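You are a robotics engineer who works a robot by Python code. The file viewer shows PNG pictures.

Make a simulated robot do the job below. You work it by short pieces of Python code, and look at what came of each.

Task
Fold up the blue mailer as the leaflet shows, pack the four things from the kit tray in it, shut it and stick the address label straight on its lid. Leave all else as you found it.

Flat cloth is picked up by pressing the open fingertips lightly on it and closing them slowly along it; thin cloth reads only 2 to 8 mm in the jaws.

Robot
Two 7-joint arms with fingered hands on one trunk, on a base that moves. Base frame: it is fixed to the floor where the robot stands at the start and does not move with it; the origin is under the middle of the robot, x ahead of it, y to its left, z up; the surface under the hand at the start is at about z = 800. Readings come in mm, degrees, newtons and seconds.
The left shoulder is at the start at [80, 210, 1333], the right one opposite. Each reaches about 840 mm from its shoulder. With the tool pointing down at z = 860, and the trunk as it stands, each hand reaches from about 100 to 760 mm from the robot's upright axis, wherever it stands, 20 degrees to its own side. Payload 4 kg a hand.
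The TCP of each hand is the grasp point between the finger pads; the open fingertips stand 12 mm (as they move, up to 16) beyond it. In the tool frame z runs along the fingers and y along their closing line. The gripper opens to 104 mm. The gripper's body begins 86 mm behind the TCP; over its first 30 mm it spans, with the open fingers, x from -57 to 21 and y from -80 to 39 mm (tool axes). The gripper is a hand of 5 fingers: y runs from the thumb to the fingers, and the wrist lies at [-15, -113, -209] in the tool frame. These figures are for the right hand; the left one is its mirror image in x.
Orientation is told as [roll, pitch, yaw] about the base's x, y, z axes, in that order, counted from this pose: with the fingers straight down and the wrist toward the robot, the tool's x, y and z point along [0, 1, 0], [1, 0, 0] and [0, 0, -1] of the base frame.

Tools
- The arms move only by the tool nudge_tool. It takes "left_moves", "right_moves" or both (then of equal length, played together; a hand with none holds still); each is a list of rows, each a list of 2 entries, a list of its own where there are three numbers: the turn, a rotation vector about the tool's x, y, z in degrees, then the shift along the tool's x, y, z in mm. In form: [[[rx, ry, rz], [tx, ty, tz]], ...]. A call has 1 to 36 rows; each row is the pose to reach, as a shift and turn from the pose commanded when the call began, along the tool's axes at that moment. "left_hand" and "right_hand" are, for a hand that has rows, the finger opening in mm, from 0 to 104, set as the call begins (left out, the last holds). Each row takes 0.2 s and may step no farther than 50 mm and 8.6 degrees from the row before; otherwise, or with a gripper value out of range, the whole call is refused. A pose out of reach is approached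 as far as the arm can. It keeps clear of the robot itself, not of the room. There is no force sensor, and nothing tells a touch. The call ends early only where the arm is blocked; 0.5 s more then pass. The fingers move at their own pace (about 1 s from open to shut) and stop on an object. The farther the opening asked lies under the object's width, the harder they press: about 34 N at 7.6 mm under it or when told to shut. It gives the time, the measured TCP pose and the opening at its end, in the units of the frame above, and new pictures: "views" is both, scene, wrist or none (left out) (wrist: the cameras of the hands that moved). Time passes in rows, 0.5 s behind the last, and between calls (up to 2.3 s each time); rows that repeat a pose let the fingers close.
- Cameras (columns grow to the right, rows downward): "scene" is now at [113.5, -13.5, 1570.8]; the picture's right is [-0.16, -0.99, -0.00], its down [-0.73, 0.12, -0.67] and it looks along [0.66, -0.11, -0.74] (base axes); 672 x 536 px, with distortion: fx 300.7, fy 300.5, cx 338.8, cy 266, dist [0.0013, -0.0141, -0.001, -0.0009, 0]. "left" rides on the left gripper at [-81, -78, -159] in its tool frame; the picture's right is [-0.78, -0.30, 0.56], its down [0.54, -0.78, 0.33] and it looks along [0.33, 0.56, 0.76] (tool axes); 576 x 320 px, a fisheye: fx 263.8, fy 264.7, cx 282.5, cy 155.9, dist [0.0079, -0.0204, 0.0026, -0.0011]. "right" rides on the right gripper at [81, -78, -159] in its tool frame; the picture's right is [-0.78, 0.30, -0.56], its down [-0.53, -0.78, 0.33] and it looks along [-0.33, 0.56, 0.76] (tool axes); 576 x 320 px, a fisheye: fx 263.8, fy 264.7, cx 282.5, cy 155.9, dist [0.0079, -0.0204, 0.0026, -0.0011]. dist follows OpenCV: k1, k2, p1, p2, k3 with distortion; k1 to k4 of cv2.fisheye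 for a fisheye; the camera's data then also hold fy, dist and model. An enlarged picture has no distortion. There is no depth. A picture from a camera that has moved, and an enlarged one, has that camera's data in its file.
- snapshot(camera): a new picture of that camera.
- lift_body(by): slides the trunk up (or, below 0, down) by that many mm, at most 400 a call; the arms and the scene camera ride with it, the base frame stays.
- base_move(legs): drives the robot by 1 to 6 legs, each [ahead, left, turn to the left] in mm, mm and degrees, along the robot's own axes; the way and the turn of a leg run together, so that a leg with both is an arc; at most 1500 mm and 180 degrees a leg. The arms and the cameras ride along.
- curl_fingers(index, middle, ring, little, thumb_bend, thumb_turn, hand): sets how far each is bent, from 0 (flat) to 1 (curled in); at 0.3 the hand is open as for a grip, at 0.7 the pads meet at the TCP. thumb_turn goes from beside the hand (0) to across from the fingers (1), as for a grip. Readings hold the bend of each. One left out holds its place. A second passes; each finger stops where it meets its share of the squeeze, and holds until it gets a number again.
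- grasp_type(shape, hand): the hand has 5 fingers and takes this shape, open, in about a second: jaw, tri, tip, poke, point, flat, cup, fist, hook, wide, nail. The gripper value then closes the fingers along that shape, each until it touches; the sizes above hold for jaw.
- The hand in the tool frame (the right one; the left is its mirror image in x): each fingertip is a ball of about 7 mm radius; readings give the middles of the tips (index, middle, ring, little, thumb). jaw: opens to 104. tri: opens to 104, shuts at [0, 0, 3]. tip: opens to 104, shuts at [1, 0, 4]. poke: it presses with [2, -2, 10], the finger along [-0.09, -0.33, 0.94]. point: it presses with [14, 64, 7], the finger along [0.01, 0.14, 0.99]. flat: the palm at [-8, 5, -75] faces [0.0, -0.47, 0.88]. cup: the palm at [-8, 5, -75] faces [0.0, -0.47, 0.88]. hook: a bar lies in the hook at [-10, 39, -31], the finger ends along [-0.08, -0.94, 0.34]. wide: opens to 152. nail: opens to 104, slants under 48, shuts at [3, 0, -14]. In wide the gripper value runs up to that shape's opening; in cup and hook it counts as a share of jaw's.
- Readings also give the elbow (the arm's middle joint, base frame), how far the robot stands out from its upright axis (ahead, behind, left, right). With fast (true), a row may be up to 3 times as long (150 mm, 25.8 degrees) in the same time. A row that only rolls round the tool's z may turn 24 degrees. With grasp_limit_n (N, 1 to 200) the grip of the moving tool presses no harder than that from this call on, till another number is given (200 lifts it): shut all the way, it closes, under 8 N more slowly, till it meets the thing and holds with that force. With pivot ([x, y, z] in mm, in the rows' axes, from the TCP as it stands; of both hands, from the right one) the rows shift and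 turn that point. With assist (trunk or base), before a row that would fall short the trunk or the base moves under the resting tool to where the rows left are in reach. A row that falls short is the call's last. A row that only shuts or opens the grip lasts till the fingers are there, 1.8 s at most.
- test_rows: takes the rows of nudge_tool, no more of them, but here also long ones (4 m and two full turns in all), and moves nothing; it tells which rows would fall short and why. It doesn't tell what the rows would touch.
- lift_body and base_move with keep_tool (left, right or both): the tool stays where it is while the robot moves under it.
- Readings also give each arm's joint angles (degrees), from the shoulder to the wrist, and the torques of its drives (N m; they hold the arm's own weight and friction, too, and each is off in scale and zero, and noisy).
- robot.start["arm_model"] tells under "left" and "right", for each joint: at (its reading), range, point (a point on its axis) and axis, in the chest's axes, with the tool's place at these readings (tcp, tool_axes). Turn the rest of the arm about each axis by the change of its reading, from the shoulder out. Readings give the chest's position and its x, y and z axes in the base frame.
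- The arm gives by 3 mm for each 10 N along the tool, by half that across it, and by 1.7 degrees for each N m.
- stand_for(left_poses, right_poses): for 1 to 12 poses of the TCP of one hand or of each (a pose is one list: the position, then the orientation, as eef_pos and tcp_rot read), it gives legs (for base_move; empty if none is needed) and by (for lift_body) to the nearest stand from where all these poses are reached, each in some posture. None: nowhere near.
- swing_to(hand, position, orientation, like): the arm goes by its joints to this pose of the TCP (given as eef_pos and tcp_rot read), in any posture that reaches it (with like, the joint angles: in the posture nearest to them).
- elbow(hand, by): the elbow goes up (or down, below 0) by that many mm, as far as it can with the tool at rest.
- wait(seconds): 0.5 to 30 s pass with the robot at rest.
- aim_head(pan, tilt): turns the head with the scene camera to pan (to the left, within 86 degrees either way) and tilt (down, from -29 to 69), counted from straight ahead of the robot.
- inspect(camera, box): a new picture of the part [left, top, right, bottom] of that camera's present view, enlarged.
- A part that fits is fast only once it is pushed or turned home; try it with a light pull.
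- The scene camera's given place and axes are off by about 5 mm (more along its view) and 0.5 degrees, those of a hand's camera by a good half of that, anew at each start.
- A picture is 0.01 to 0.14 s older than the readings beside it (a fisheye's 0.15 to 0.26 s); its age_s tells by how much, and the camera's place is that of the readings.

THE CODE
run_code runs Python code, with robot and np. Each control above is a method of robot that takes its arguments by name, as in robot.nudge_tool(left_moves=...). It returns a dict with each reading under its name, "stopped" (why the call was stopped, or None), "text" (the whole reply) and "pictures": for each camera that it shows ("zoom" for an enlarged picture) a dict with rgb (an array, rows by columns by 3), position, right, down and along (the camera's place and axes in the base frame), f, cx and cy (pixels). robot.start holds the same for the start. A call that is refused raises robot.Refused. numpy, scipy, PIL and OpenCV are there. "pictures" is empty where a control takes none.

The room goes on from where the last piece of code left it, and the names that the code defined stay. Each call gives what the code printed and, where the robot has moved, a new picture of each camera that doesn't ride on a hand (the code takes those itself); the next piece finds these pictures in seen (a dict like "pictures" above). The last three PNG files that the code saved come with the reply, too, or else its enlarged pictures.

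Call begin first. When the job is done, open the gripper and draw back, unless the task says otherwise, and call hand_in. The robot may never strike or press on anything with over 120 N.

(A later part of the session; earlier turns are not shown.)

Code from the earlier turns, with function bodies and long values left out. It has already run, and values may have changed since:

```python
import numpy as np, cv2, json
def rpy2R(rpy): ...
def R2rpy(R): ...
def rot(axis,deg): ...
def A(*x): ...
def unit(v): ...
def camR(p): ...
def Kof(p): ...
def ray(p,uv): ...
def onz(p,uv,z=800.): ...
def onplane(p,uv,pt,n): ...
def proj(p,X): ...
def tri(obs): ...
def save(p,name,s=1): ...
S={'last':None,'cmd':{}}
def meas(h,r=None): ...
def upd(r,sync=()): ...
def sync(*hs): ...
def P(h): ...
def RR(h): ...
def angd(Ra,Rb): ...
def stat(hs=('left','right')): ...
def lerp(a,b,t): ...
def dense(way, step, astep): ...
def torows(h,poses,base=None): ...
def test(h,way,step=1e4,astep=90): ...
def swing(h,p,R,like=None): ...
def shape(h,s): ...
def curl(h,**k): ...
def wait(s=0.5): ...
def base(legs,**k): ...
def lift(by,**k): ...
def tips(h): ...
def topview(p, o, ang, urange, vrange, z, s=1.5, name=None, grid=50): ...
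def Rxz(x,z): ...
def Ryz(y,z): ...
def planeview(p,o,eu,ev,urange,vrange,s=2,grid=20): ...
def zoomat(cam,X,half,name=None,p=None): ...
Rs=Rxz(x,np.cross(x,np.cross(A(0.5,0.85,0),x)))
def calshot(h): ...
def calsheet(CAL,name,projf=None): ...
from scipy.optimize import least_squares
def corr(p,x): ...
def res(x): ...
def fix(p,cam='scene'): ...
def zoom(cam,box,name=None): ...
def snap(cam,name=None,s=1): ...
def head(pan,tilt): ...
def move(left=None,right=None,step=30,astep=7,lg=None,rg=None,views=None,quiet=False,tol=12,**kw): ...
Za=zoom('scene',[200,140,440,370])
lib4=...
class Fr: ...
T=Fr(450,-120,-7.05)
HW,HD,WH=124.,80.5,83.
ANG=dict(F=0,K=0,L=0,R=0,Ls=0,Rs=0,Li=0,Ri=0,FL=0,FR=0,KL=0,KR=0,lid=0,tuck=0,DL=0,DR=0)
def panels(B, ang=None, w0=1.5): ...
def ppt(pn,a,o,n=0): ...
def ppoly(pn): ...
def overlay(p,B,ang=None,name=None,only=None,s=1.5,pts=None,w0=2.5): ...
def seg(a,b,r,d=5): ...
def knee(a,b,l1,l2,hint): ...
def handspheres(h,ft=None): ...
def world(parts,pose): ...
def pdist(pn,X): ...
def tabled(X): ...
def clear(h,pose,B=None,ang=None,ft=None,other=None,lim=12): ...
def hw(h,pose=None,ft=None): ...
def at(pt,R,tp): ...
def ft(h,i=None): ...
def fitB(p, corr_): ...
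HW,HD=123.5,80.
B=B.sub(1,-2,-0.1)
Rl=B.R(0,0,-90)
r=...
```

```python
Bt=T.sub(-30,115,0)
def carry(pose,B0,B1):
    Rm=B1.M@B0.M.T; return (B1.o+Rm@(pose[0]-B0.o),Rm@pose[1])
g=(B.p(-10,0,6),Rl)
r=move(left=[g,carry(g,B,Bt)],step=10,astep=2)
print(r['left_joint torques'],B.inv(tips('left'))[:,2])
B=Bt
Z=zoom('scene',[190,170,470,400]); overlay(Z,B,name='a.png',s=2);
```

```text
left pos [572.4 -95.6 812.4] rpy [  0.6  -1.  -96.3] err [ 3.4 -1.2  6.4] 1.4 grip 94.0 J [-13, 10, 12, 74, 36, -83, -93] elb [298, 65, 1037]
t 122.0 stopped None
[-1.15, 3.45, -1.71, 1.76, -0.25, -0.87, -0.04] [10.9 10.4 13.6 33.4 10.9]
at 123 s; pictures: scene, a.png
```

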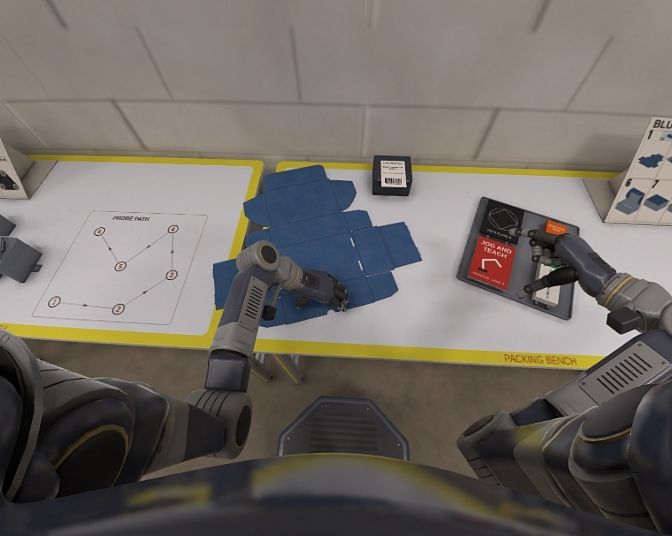

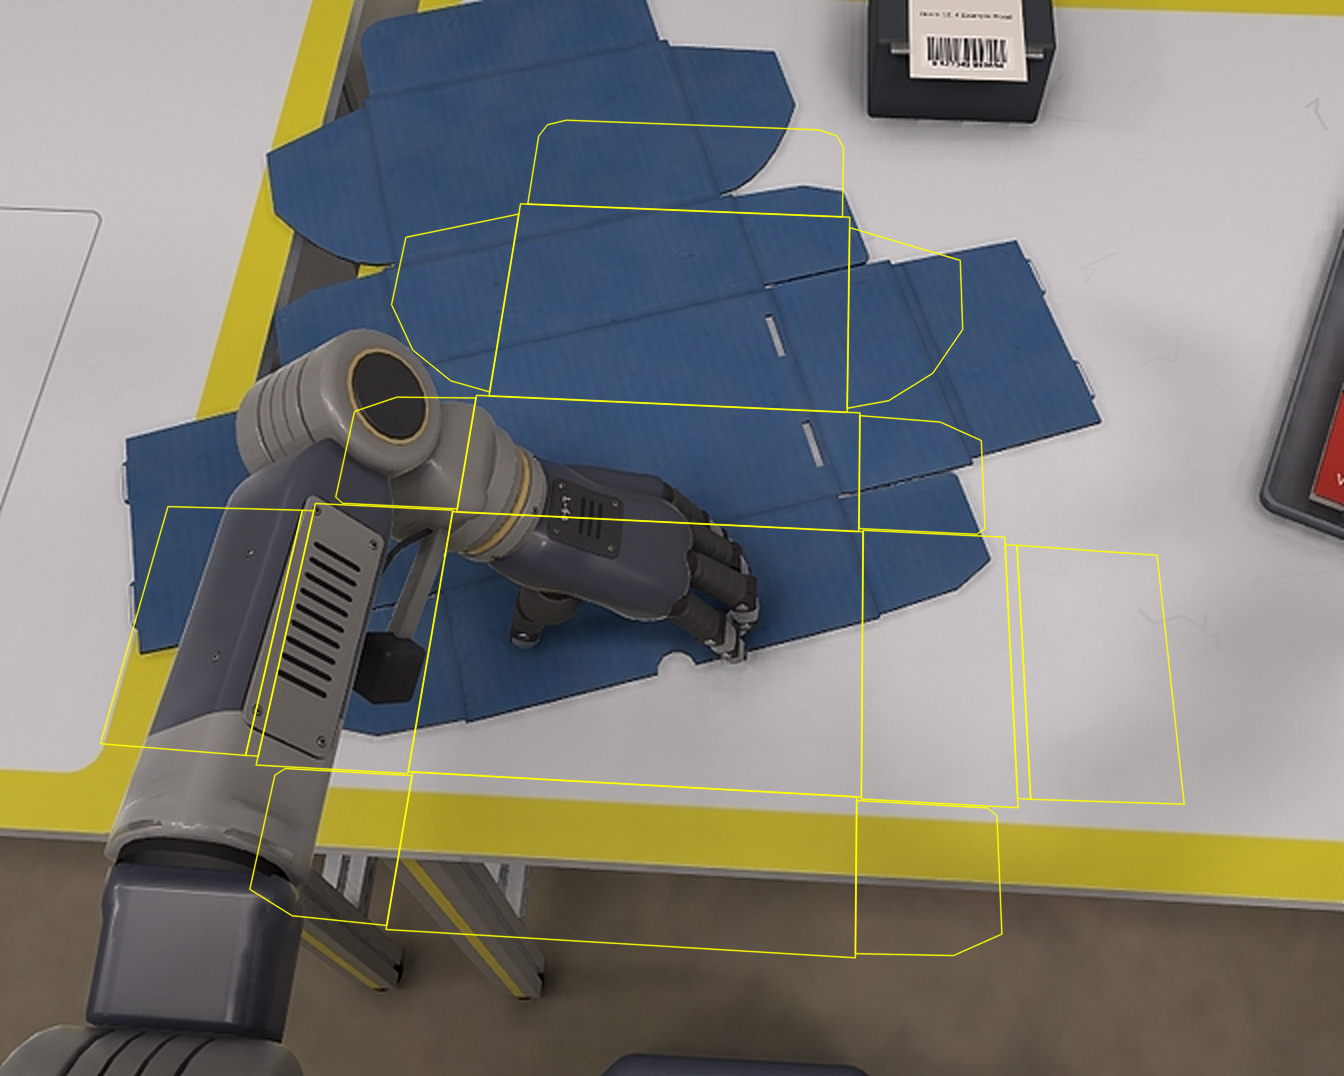

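```python
sync('left')
r=move(left=(P('left')+A(0,0,60),None),step=15,views='wrist')
B=T.sub(-65,262,18.5).sub(1,-2,-0.1)
save(r['pictures']['left'],'c.png',1.5)
r=move(left=(T.p(-250,60,200),T.R(0,0,-60)))
Z=zoom('scene',[200,140,440,370]); overlay(Z,B,name='a.png',s=2);
zoom('scene',[205,230,290,320],'b.png');
```

```text
left pos [570.  -96.6 870.6] rpy [  0.1   0.  -96.8] err [-2.4 -1.  -1.8] 1.2 grip 94.3 J [-13, 11, 11, 84, 35, -92, -86] elb [304, 61, 1036]
t 126.0 stopped None
left pos [ 537.1  120.3 1002. ] rpy [  0.1   1.1 -67.7] err [-3.1 -0.4  2. ] 1.3 grip 94.3 J [73, 15, -39, 111, 51, -115, -70] elb [281, 140, 1042]
t 129.8 stopped None
at 132 s; pictures: scene, c.png, a.png, b.png
```

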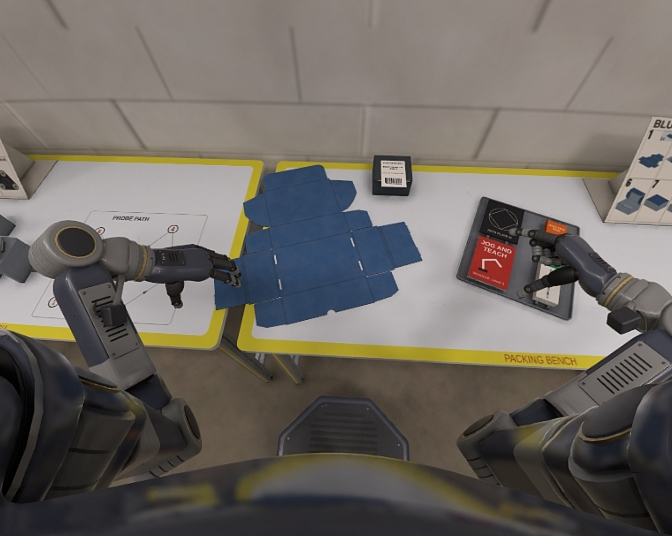

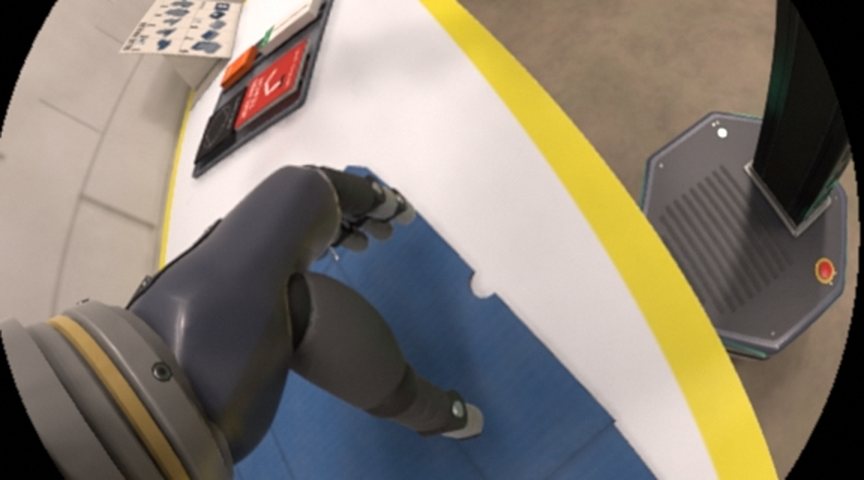

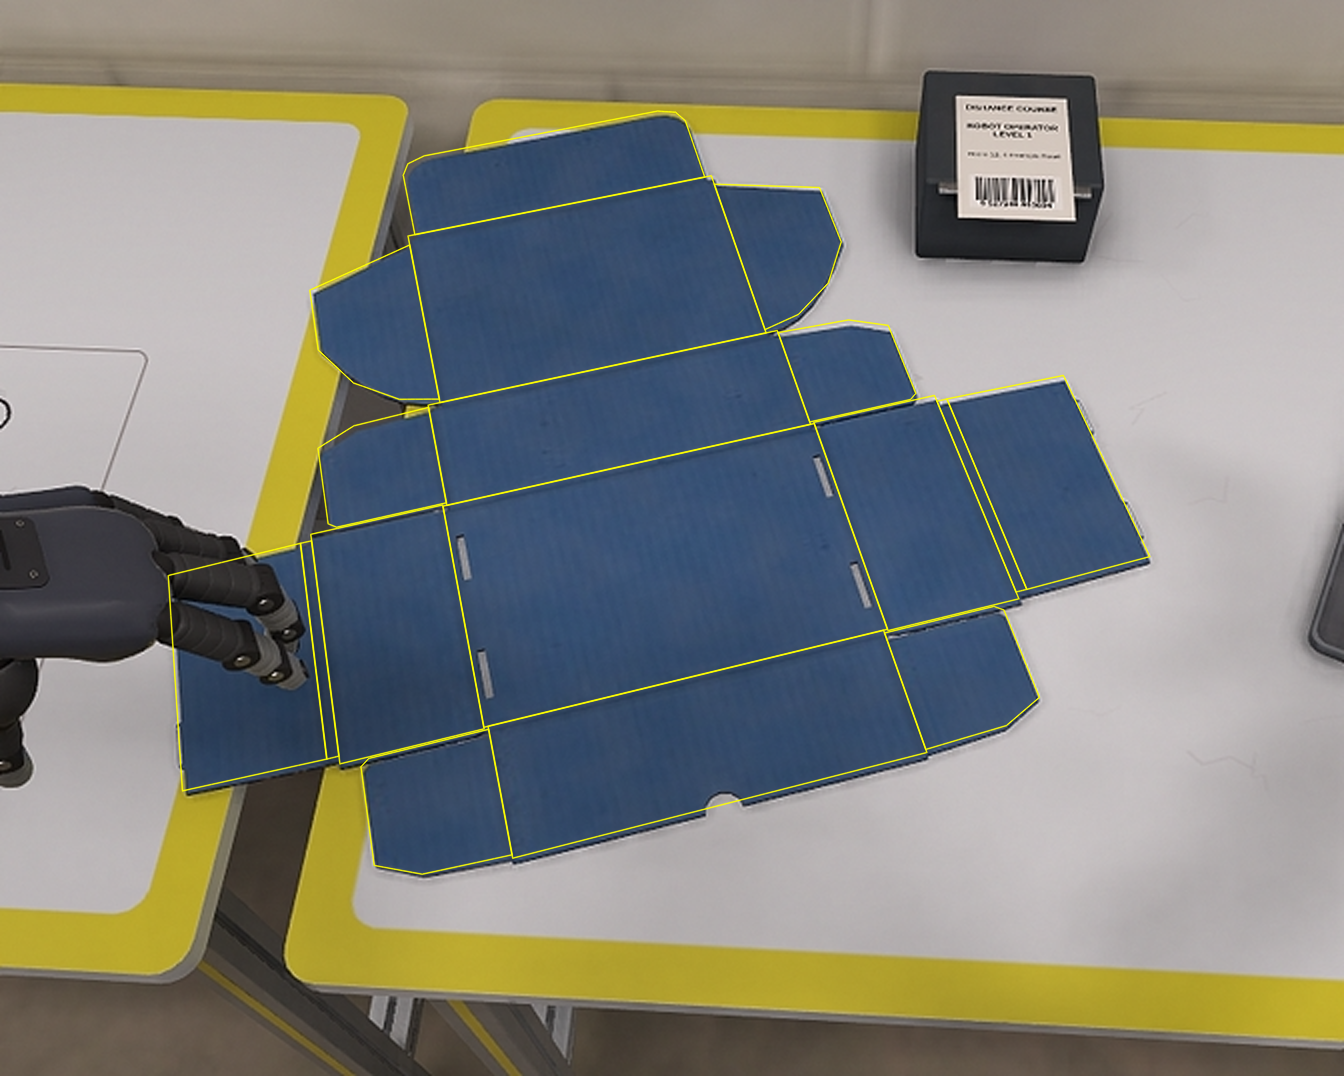

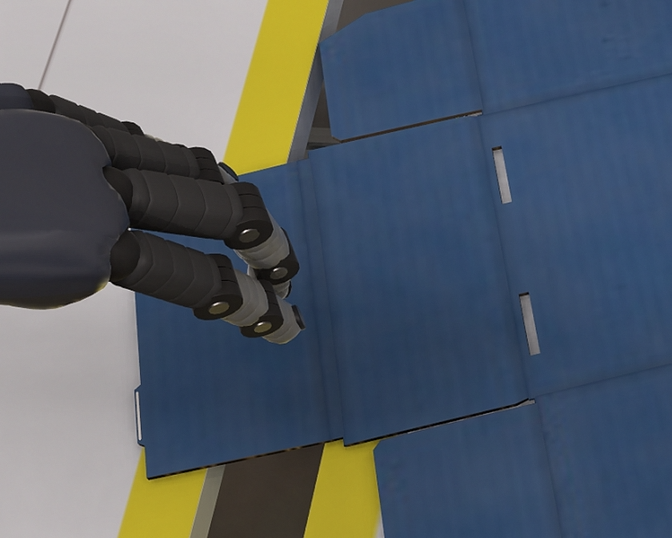

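```python
sync()
r=move(right=(tp0:=A(620,-170,1130),Rs))
shape('right','nail')
ims=[]
def profile(h,ur=(-80,80),vr=(-90,25),s=4,half=56):
    pp,R=meas(h); z=zoomat('scene',pp+R@A(0,(ur[0]+ur[1])/2,(vr[0]+vr[1])/2),half)
    im=planeview(z,pp,R[:,1],R[:,2],ur,vr,s,10)
    for t in ft(h)[[0,4]]:
        uv=proj(z,pp+R@np.array(t)); q=onplane(z,uv,pp,R[:,0])[0]-pp
        cv2.circle(im,(int((q@R[:,1]-ur[0])*s),int((vr[1]-q@R[:,2])*s)),7*s,(0,255,0),1)
    return im
for g in (60,40,20,4):
    r=move(right=[None]*5,rg=g,quiet=True); print(g,r['right_grip_width'],r['right_bend'],r['right_fingertips'])
    ims.append(profile('right'))
save(np.vstack([np.hstack(ims[:2]),np.hstack(ims[2:])]),'a.png')
```

```text
right pos [ 617.6 -168.2 1128.5] rpy [ 98.1 -35.7 -30. ] err [-2.4  1.8 -1.5] 0.4 grip 92.5 J [44, -13, -46, 92, 126, -49, -65] elb [157, -288, 1045]
t 137.0 stopped None
60 59.8 [0.51, 0.93, 0.95, 0.96, 0.38, 1.0] [[-0.3, 37.0, -5.1], [-9.1, -3.8, -47.2], [-25.4, -6.5, -56.3], [-36.3, -8.2, -62.1], [-1.0, -37.8, -5.5]]
40 40.3 [0.65, 0.93, 0.95, 0.96, 0.43, 1.0] [[1.3, 27.1, -13.9], [-9.1, -3.8, -47.2], [-25.4, -6.5, -56.3], [-36.3, -8.2, -62.1], [0.8, -27.6, -15.2]]
20 20.2 [0.72, 0.93, 0.95, 0.96, 0.5, 1.0] [[3.8, 17.8, -13.5], [-9.1, -3.8, -47.2], [-25.2, -6.8, -54.2], [-36.2, -8.5, -62.5], [2.2, -18.0, -15.1]]
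4 4.1 [0.75, 0.93, 0.95, 0.96, 0.5, 1.0] [[4.6, 8.8, -13.7], [-9.1, -3.8, -47.2], [-25.2, -6.8, -54.2], [-35.5, -8.2, -62.6], [3.5, -9.5, -15.0]]
at 152 s; pictures: scene, a.png
```

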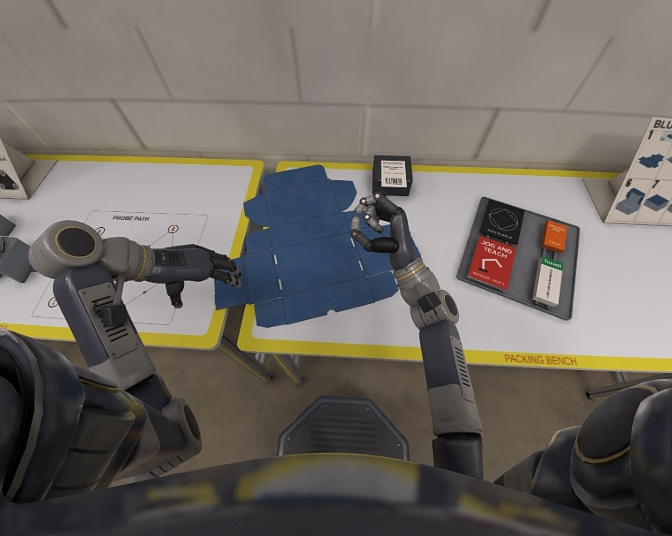

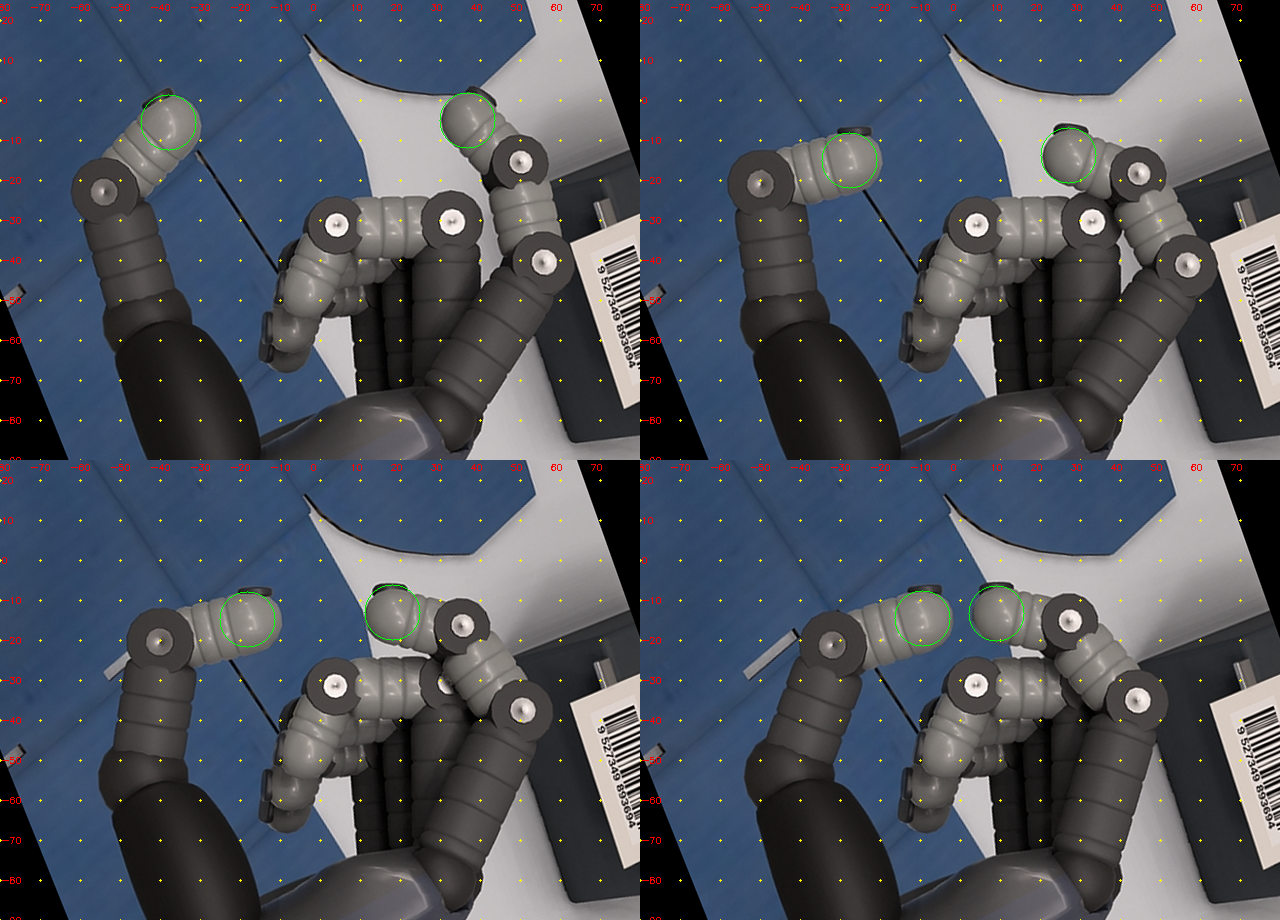

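```python
B=B.sub(0,-3,0)
shape('right','flat'); wait(1); sync()
print(ft('right'))
Rr=B.R(0,5,20); tm=ft('right',1)
r=move(right=[at(B.p(60,0,150),Rr,tm),at(B.p(60,0,30),Rr,tm)])
def servo(h,pose,n=2,tol=0.8,quiet=True):
    # free air: make the measured pose equal the wanted one, and make the tracked command equal to it
    for i in range(n):
        sync(h)
        if np.linalg.norm(meas(h)[0]-pose[0])<tol and angd(meas(h)[1],pose[1])<0.5: break
        move(**{h:pose},quiet=True)
    sync(h)
    if not quiet: print('servo err',meas(h)[0]-pose[0])
servo('right',at(B.p(60,0,20),Rr,tm),quiet=False)
for w in (12,8,4,1):
    r=move(right=at(B.p(60,0,w),Rr,tm),quiet=True); print(w,meas('right')[0]-P('right'),B.inv(tips('right'))[:,2],r['right_joint torques'],r['right_bend'])
r=move(right=at(B.p(60,-40,1),Rr,tm),step=8); print(r['right_joint torques'])
Z=zoom('scene',[200,140,440,370]); overlay(Z,B,name='a.png',s=1.5);
```

```text
[[ 10.   96.  -24.9]
 [-11.7 105.9 -19.5]
 [-32.7  96.8 -24.6]
 [-54.7  74.5 -33.2]
 [ 38.6  56.4 -47. ]]
right pos [ 628.4 -196.3  819.1] rpy [ 0.1  4.6 31.3] err [ 0.9 -2.1 -0.7] 0.4 grip 0.0 J [19, 16, -52, 75, 18, -53, -9] elb [280, -384, 1042]
t 160.8 stopped None
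servo err [1.  0.8 1.9]
12 [ 0.5 -2.  -0.7] [17.9  7.8 17.3 27.8 43.7] [0.66, 5.85, 1.92, 5.64, 0.16, 0.79, 0.03] [0.0, 0.0, 0.0, 0.03, 0.7, 0.0]
8 [-0.5 -0.6  0.9] [15.5 11.1 14.9 25.4 41.3] [-0.32, 7.09, 1.48, 5.95, 0.24, 0.75, 0.09] [0.0, 0.0, 0.0, 0.02, 0.7, 0.0]
4 [1.6 0.7 2.1] [13.6  9.3 13.  23.3 39.1] [-0.71, 6.26, 1.4, 4.88, 0.13, 0.55, 0.08] [0.0, 0.0, 0.0, 0.03, 0.7, 0.0]
1 [2.6 0.2 4.5] [14.5  7.8 14.1 24.1 39.3] [0.41, 3.98, 1.17, 3.49, -0.02, -0.13, 0.02] [0.0, 0.0, 0.0, 0.03, 0.7, 0.0]
right pos [ 590.4 -199.9  791.9] rpy [ 0.3  4.3 31.2] err [2.1 2.2 1.1] 0.8 grip 0.0 J [24, 7, -51, 77, 14, -50, -16] elb [235, -366, 1035]
t 168.4 stopped None
[0.17, 2.14, 0.7, 4.2, 0.1, -0.17, -0.01]
at 169 s; pictures: scene, a.png
```

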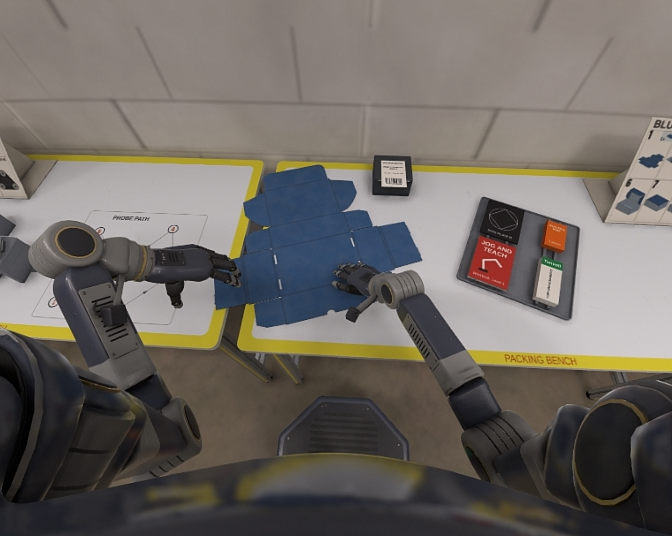

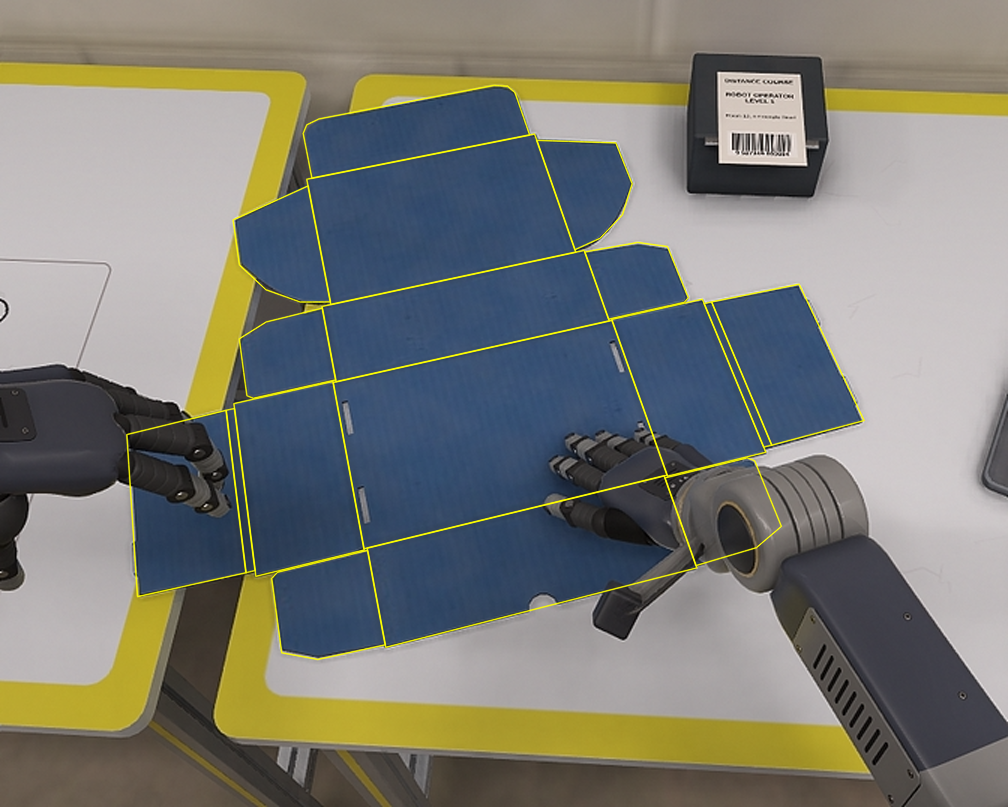

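```python
r=move(right=(P('right')+A(0,0,80),None),quiet=True)
shape('right','poke'); shape('left','poke'); wait(1); sync()
print(ft('right'),ft('left'))
tR=A(2.6,-0.5,3.2); tL=tR*A(-1,1,1)
Rr=T.R(0,-15,15); Rl=T.R(0,-15,-15)
print(T.inv(B.p(-203,87,0)),T.inv(B.p(203,87,0)))
r=move(left=[at(B.p(-206,92,150),Rl,tL),at(B.p(-206,92,40),Rl,tL)],right=[at(B.p(206,92,150),Rr,tR),at(B.p(206,92,40),Rr,tR)])
servo('left',at(B.p(-205,92,18),Rl,tL),quiet=False); servo('right',at(B.p(205,92,18),Rr,tR),quiet=False)
print(B.inv(tips('left')[0]),B.inv(tips('right')[0]))
zoomat('scene',B.p(-205,92,0),40,'a.png'); zoomat('left',B.p(-205,92,0),60,'b.png'); zoomat('right',B.p(205,92,0),60,'c.png');
```

```text
[[  1.4   1.    2.1]
 [ -9.3  -3.8 -46.9]
 [-25.   -7.1 -54.6]
 [-37.8  -9.  -62. ]
 [  6.1  -2.7 -41.2]] [[ -3.3  -0.1   2.9]
 [  9.8  -4.2 -47.5]
 [ 25.   -7.8 -55.4]
 [ 37.4  -8.6 -61.9]
 [ -5.6  -3.3 -41.6]]
[-282.6  276.     0. ] [102.7 404.2   0. ]
left pos [765.4 133.5 841. ] rpy [ -0.5 -14.6 -21.8] err [ 1.8  0.5 -2.2] 0.6 grip 0.0 J [51, 20, -35, 63, 54, -42, -56] elb [322, 150, 1046]
right pos [ 841.7 -277.4  844.6] rpy [  0.2 -15.3   8.1] err [-2.4 -1.3  1.4] 0.4 grip 0.0 J [5, 40, -40, 37, 16, -19, 12] elb [397, -388, 1094]
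t 180.3 stopped None
servo err [-0.7 -0.2 -1.2]
servo err [-0.5 -0.6 -2.7]
[-204.6   90.3   17.5] [206.7  92.5  16.7]
at 183 s; pictures: scene, a.png, b.png, c.png
```

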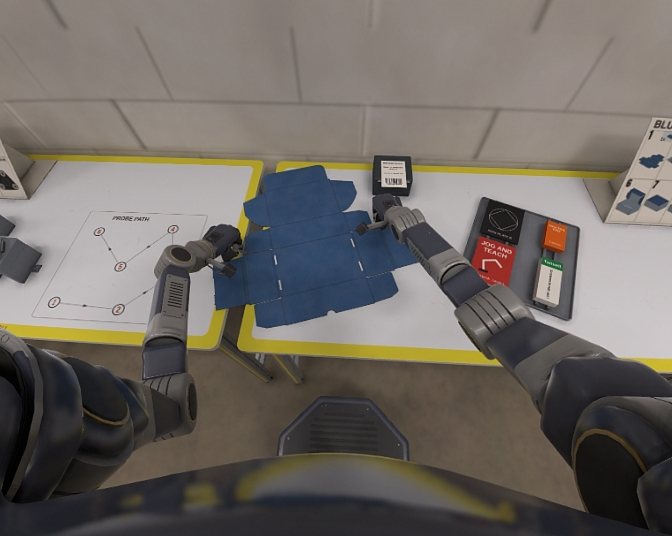

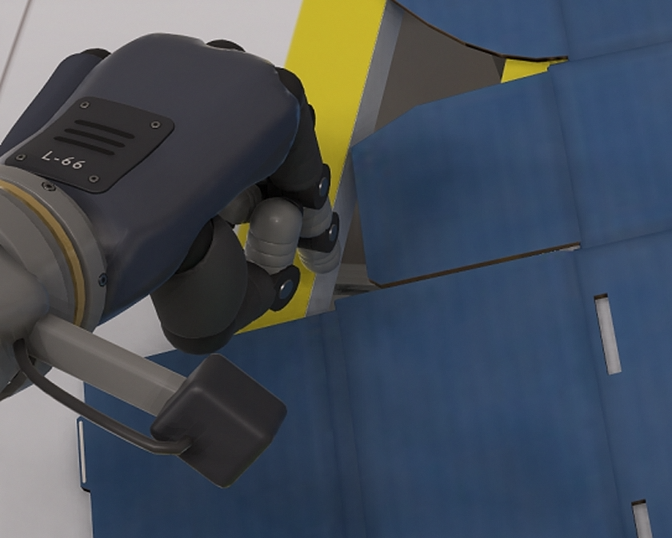

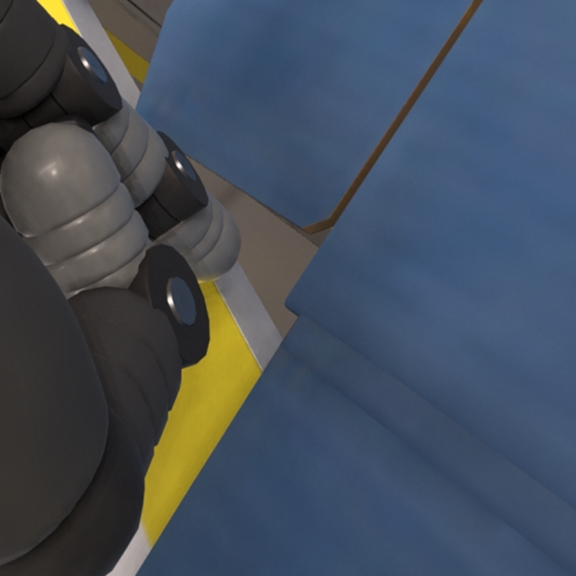

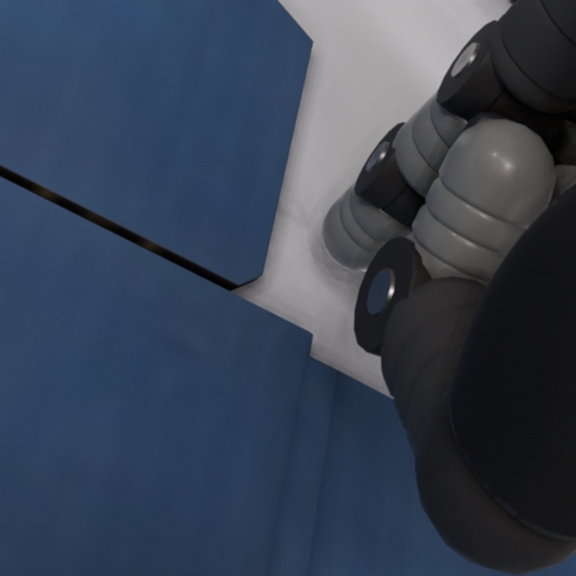

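```python
move(left=at(B.p(-204,91,4),Rl,tL),right=at(B.p(204,91,4),Rr,tR),step=6)
print(B.inv(tips('left')[0]),B.inv(tips('right')[0]))
B0=B; q0=T.inv(B0.o); h0=B0.h-T.h
def Bi(t): return T.sub(q0[0]+(-60-q0[0])*t,q0[1]+(115-q0[1])*t,h0*(1-t))
ts=np.linspace(0,0.33,4)
move(left=[at(Bi(t).p(-202.5,86,4),Rl,tL) for t in ts],right=[at(Bi(t).p(202.5,86,4),Rr,tR) for t in ts],step=8)
B=Bi(0.33)
print(B.inv(tips('left')[0]),B.inv(tips('right')[0]))
Z=zoom('scene',[200,150,440,380]); overlay(Z,B,name='a.png',s=1.5);
```

```text
left pos [762.5 130.9 807.9] rpy [  0.  -14.7 -22.1] err [-0.5  0.1  0.7] 0.3 grip 0.0 J [49, 20, -35, 56, 59, -38, -64] elb [328, 147, 1045]
right pos [ 844.6 -273.8  809.3] rpy [  0.2 -15.5   8.1] err [1.9 0.5 2.1] 0.6 grip 0.0 J [-1, 44, -40, 22, 20, -10, 12] elb [414, -374, 1107]
t 183.8 stopped None
[-203.8   89.4    5.2] [205.1  94.1   7.5]
left pos [734.3 126.5 807.8] rpy [  0.  -14.7 -22.1] err [ 0.1 -0.9  0.6] 0.3 grip 0.0 J [53, 14, -34, 64, 55, -40, -65] elb [298, 125, 1038]
right pos [ 773.9 -278.   809.6] rpy [  0.2 -15.6   8.1] err [3.1 3.  2.4] 0.7 grip 0.0 J [10, 26, -37, 50, 6, -19, 12] elb [329, -386, 1057]
t 186.2 stopped None
[-201.1   85.     5.1] [200.9  90.6   7.9]
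at 186 s; pictures: scene, a.png
```

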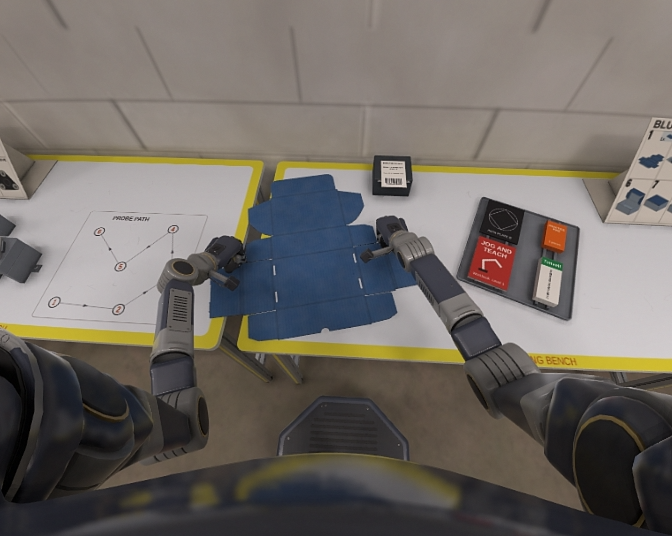

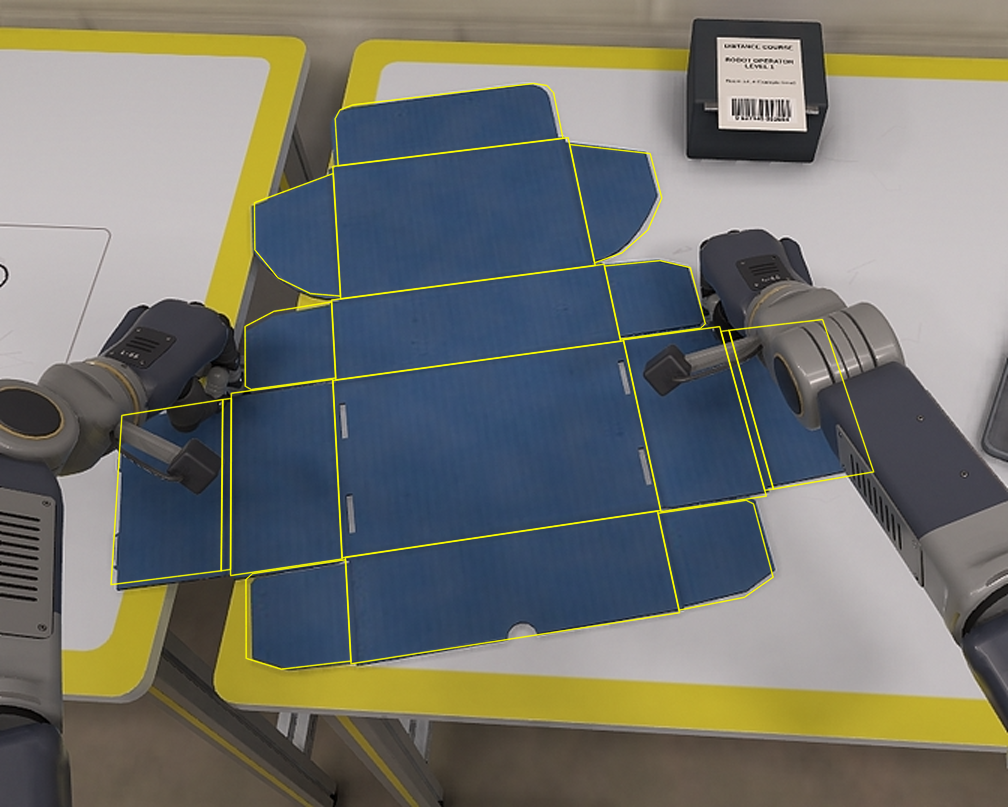

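```python
ts=np.linspace(0.33,1,6)[1:]
move(left=[at(Bi(t).p(-202.5,86,4),Rl,tL) for t in ts],right=[at(Bi(t).p(202.5,85,4),Rr,tR) for t in ts],step=10)
B=Bi(1)
move(left=[at(B.p(-205,90,6),Rl,tL),at(B.p(-205,90,120),Rl,tL)],right=[at(B.p(205,90,6),Rr,tR),at(B.p(205,90,120),Rr,tR)])
sync()
move(left=at(B.p(-290,60,170),Rl,tL),right=at(B.p(330,60,170),Rr,tR))
Z=zoom('scene',[180,180,460,400]); overlay(Z,B,name='a.png',s=1.5);
topview(Z,B.o,B.h,(-320,320),(-180,420),803,1.6,'b.png');
```

```text
left pos [682.7 118.9 809.7] rpy [  0.  -14.7 -22.1] err [0.3 0.5 2.5] 0.3 grip 0.0 J [59, 3, -31, 74, 51, -46, -70] elb [260, 82, 1033]
right pos [ 630.5 -288.3  807.9] rpy [ -0.3 -15.2   8.2] err [-0.5  0.3  0.7] 0.4 grip 0.0 J [29, -6, -34, 80, 13, -24, -21] elb [174, -322, 1036]
t 189.7 stopped None
left pos [685.2 120.3 924.3] rpy [  0.  -14.7 -22.1] err [-1.4 -0.1  1.1] 0.3 grip 0.0 J [58, 4, -29, 95, 40, -62, -50] elb [264, 85, 1033]
right pos [ 637.9 -293.   922.8] rpy [ -0.3 -15.2   8.2] err [ 2.2 -1.3 -0.4] 0.4 grip 0.0 J [28, -4, -34, 101, 7, -46, -12] elb [180, -330, 1037]
t 191.2 stopped None
left pos [668.7 209.  975. ] rpy [  0.2 -15.2 -22. ] err [1.4 0.6 1.8] 0.3 grip 0.0 J [68, 13, -25, 96, 48, -76, -55] elb [288, 128, 1041]
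right pos [ 588.2 -409.7  973.9] rpy [  0.3 -14.9   8.1] err [-2.4  2.4  0.7] 0.4 grip 0.0 J [43, -5, -21, 113, 30, -66, -40] elb [184, -312, 1036]
t 192.7 stopped None
at 193 s; pictures: scene, a.png, b.png
```

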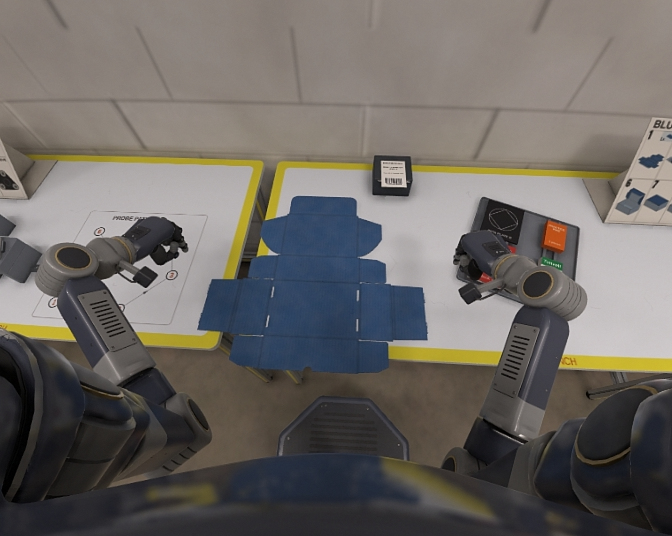

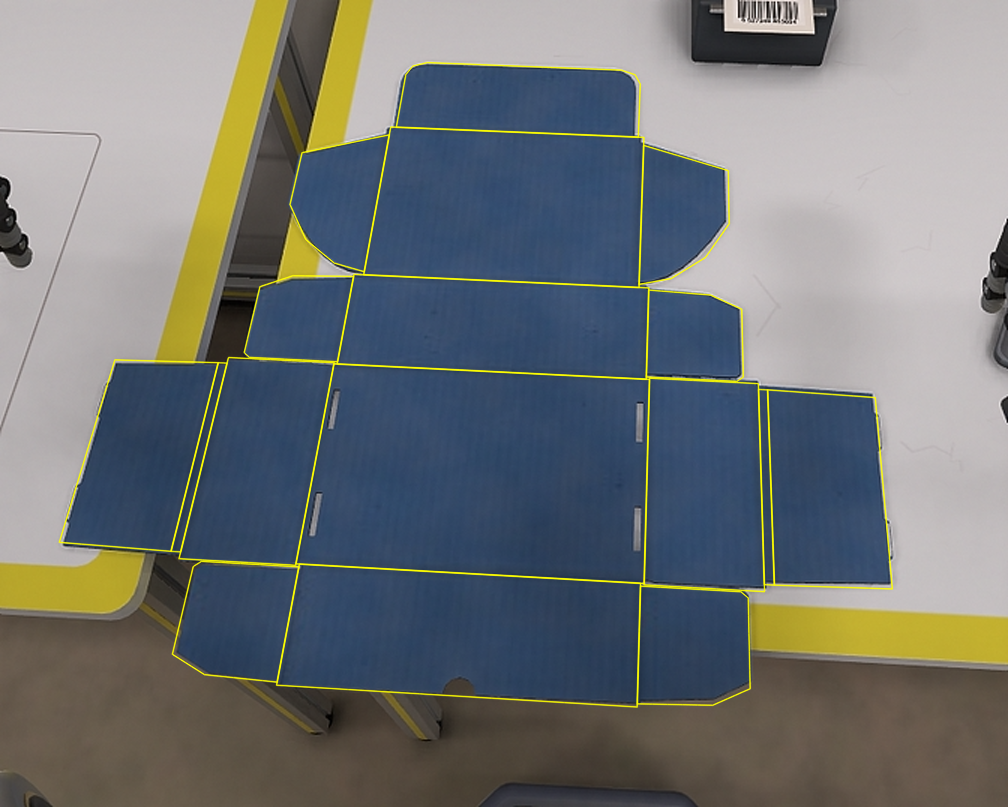

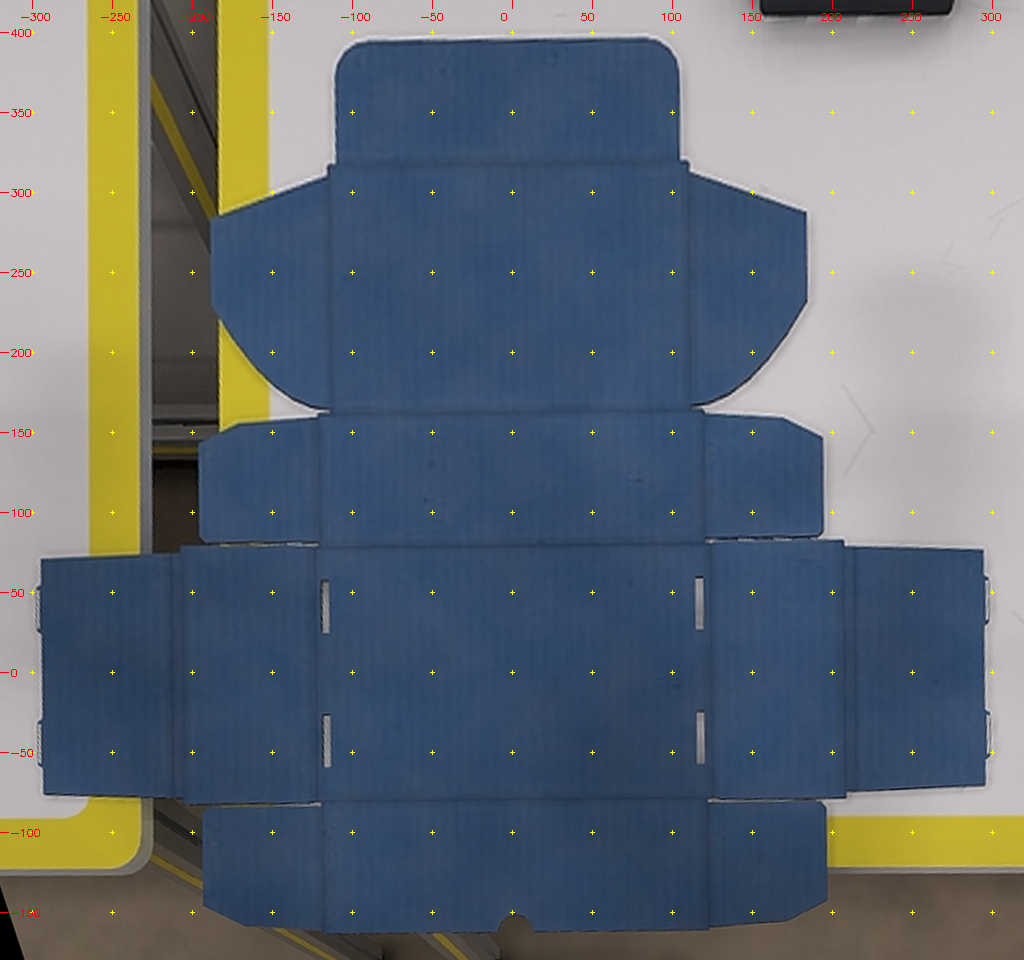

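```python
B=T.sub(-60,115,0).sub(0.5,0.5,0.5)
base([[-70,0,0]])
shape('left','jaw'); shape('right','flat'); curl('right',thumb_turn=1.0,thumb_bend=1.0); r=wait(1); sync()
print(r['right_bend'],ft('right'))
def hinge_pt(pn,a,o,n): return ppt(pn,a,o,n)
th=ft('right',4); Rr=B.R(0,-20,0); Rl=B.R(0,0,-90)
Lpose=(B.p(-50,20,14),Rl)
def Fpose(a,o=66,n=-9.5,u=70): return at(ppt(panels(B,{'F':a})['F'],u,o,n),Rr,th)
for a in (0,30,60,90,110,130):
    print(a,B.inv(Fpose(a)[0]),clear('right',Fpose(a),B,{'F':a},other=hw('left',Lpose)),'|',clear('left',Lpose,B,{'F':a}))
pre=at(B.p(70,-185,-15),Rr,th)
print(test('right',[(pre[0]+A(0,0,150),Rr),pre]+[Fpose(a) for a in (0,45,90,130)]))
print(test('left',[Lpose]))
```

```text
[96.0, -115.8, -7.0] None
[0.01, 0.0, 0.01, 0.0, 1.0, 0.05] [[ 11.6  92.6 -20.7]
 [-10.9 106.5 -19. ]
 [-32.1  96.9 -24. ]
 [-55.   76.1 -35.5]
 [ 38.   41.1 -48.2]]
0 [ 108.  -168.1  -67.4] index/table:-23 middle/table:-20 ring/table:-19 little/table:-15 middle/F:-10 index/F:-10 ring/FR:-9 | middle/base:0 index/base:1 thumb/base:1 middle/table:3 ring/base:4 index/table:4 thumb/table:4
30 [ 108.  -164.   -33.1] index/F:-1 middle/F:-1 ring/FR:-0 thumb/F:0 middle/FR:0 little/FR:1 ring/F:8 | middle/base:0 index/base:1 thumb/base:1 middle/table:3 ring/base:4 index/table:4 thumb/table:4
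60 [ 108.  -143.4   -5.4] middle/F:-7 index/F:-6 middle/FR:-4 ring/FR:-4 thumb/F:0 ring/F:6 little/FR:8 | middle/base:0 index/base:1 thumb/base:1 middle/table:3 ring/base:4 index/table:4 thumb/table:4
90 [ 108.  -111.6    8.1] middle/F:-9 index/F:-7 middle/FR:-5 ring/FR:-4 thumb/F:-0 ring/F:6 little/FR:11 | middle/base:0 index/base:1 thumb/base:1 middle/table:3 ring/base:4 index/table:4 thumb/table:4
110 [108.  -88.5   7.4] middle/F:-7 index/F:-4 middle/FR:-4 ring/FR:-1 thumb/F:-0 ring/F:7 | middle/base:0 index/base:1 thumb/base:1 middle/table:3 ring/base:4 index/table:4 thumb/table:4
130 [108.  -67.   -1.2] middle/F:-2 middle/FR:0 thumb/F:0 index/F:0 ring/FR:3 ring/F:10 | middle/base:0 index/base:1 thumb/base:1 middle/table:3 ring/base:4 index/table:4 thumb/table:4
every row is in reach
right fingertips at the last pose, as now bent (base frame): [[575.0, -173.0, 850.0], [585.0, -198.0, 853.0], [572.0, -217.0, 855.0], [546.0, -238.0, 859.0], [520.0, -141.0, 858.0]]
every row is in reach
left fingertips at the last pose, as now bent (base frame): [[584.0, -86.0, 812.0], [601.0, -88.0, 811.0], [618.0, -91.0, 815.0], [633.0, -87.0, 833.0], [604.0, 32.0, 813.0]]
at 199 s; pictures: scene
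```

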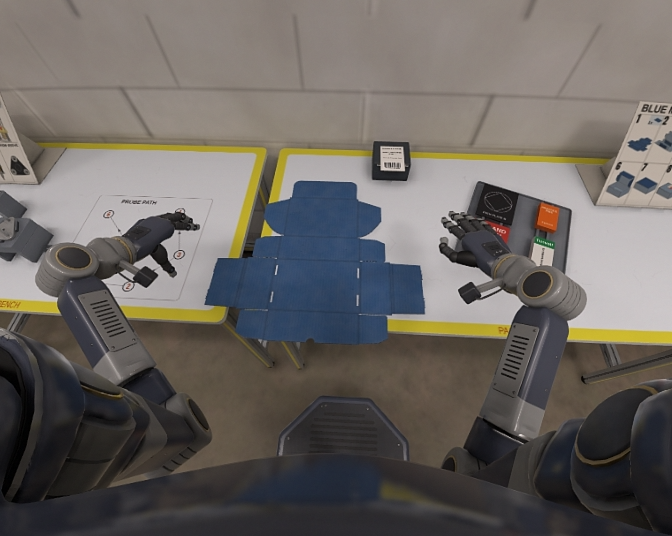

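```python
shape('right','jaw'); wait(0.5)
curl('right',index=0,middle=0,ring=0,little=0); wait(0.5)
for b in (0.3,0.5,0.7,0.8,0.9,1.0):
    r=curl('right',thumb_bend=b); print(b,r['right_bend'],ft('right',4))
print(ft('right'))
zoomat('scene',meas('right')[0],60,'a.png'); snap('right','b.png',1.5);
```

```text
0.3 [0.0, 0.0, 0.0, 0.0, 0.31, 0.99] [  1.  -59.4   2.3]
0.5 [0.0, 0.0, 0.0, 0.0, 0.32, 1.0] [  2.6 -45.1   4.5]
0.7 [0.0, 0.0, 0.0, 0.0, 0.32, 1.0] [  6.1 -15.3   4.9]
0.8 [0.0, 0.0, 0.0, 0.0, 0.8, 0.82] [8.1 0.  0.5]
0.9 [0.0, 0.0, 0.0, 0.0, 1.0, 0.78] [  9.   24.8 -18.4]
1.0 [0.0, 0.0, 0.0, 0.0, 1.0, 0.77] [  9.7  25.7 -16.6]
[[ 11.4  96.2 -23.7]
 [-10.2 106.3 -19. ]
 [-32.   96.6 -23.6]
 [-53.5  75.8 -37.2]
 [  9.7  25.7 -16.6]]
at 209 s; pictures: scene, a.png, b.png
```

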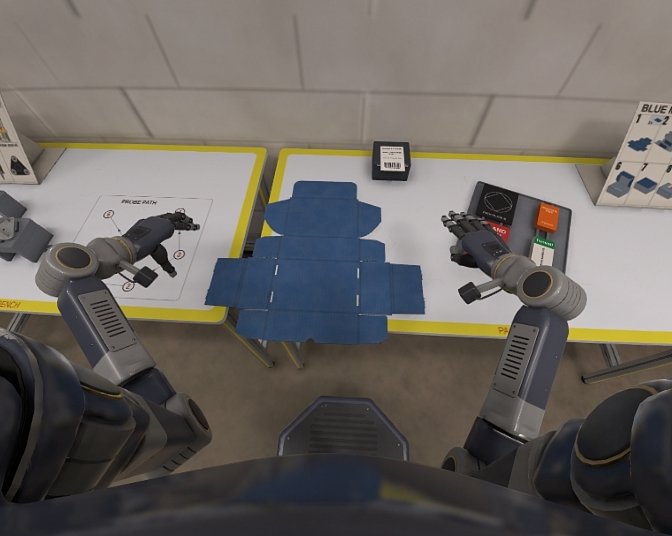

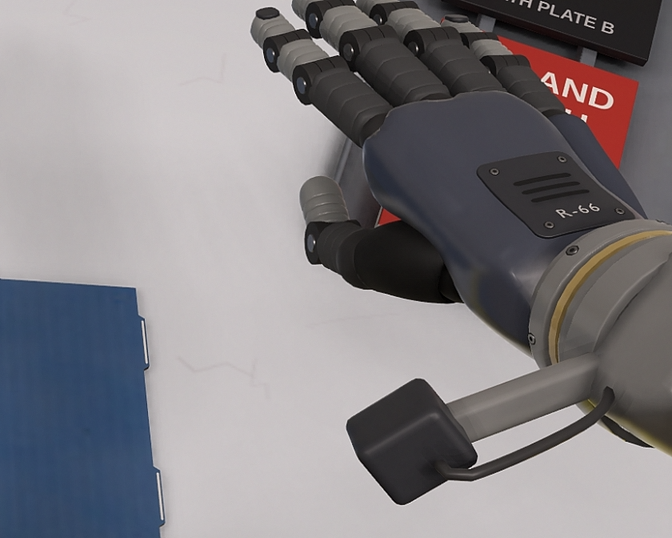

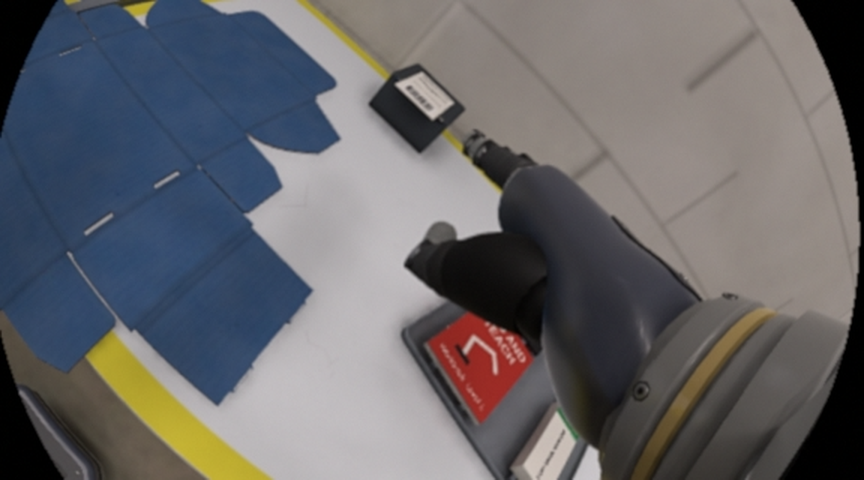

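```python
th=ft('right',4); Rr=B.R(0,-28,0)
def Fpose(a,o=68,n=-9.5,u=60): return at(ppt(panels(B,{'F':a})['F'],u,o,n),Rr,th)
for a in (0,30,60,90,110,130):
    print(a,B.inv(Fpose(a)[0]),clear('right',Fpose(a),B,{'F':a},other=hw('left',Lpose)))
pre=at(B.p(60,-190,-14),Rr,th)
print(clear('right',pre,B))
print(test('right',[(pre[0]+A(0,0,150),Rr),pre]+[Fpose(a) for a in (0,45,90,130)]))
def press(h,pose,depth=3.0,n=4):
    # go down until the arm stays 'depth' above its command (start from a synced pose just above)
    move(**{h:(pose[0]-A(0,0,depth),pose[1])},step=6,quiet=True)
    for i in range(n):
        e=(meas(h)[0]-P(h))[2]
        if e>depth-0.8 and meas(h)[0][2]<pose[0][2]+2.0: break
        move(**{h:(P(h)-A(0,0,1.5),None)},quiet=True)
    print('press',h,'z',round(meas(h)[0][2]-800,1),'over cmd',round((meas(h)[0]-P(h))[2],1),'tips',tips(h)[:,2]-800,S['last'][h+'_joint torques'])
move(left=[(Lpose[0]+A(0,0,100),Rl),(Lpose[0]+A(0,0,12),Rl)]); servo('left',(Lpose[0]+A(0,0,10),Rl))
print(S['last']['left_joint torques'])
press('left',Lpose,4)
```

```text
0 [  69.7 -162.9  -34.7] thumb/F:-7
30 [  69.7 -158.5    0.6] thumb/F:0
60 [  69.7 -137.1   28.9] thumb/F:0
90 [  69.7 -104.4   42.8] thumb/F:0
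110 [ 69.7 -80.6  41.9] thumb/F:0
130 [ 69.7 -58.5  33. ] thumb/F:0

every row is in reach
right fingertips at the last pose, as now bent (base frame): [[581.0, -136.0, 899.0], [589.0, -160.0, 900.0], [577.0, -179.0, 900.0], [550.0, -198.0, 901.0], [523.0, -132.0, 859.0]]
left pos [595.4 -29.  825.9] rpy [  0.    0.  -96.8] err [-2.1 -1.3 -0.1] 0.3 grip 103.7 J [29, 33, -45, 54, 61, -78, -92] elb [333, 156, 1073]
t 212.3 stopped None
[-0.05, 10.27, 1.29, 5.34, 0.9, -0.16, -0.03]
press left z 12.4 over cmd 3.9 tips [10.2  9.5 13.3 30.6  9.8] [-0.65, 8.39, 0.07, 2.59, -0.08, 0.32, -0.08]
at 216 s; pictures: scene
```

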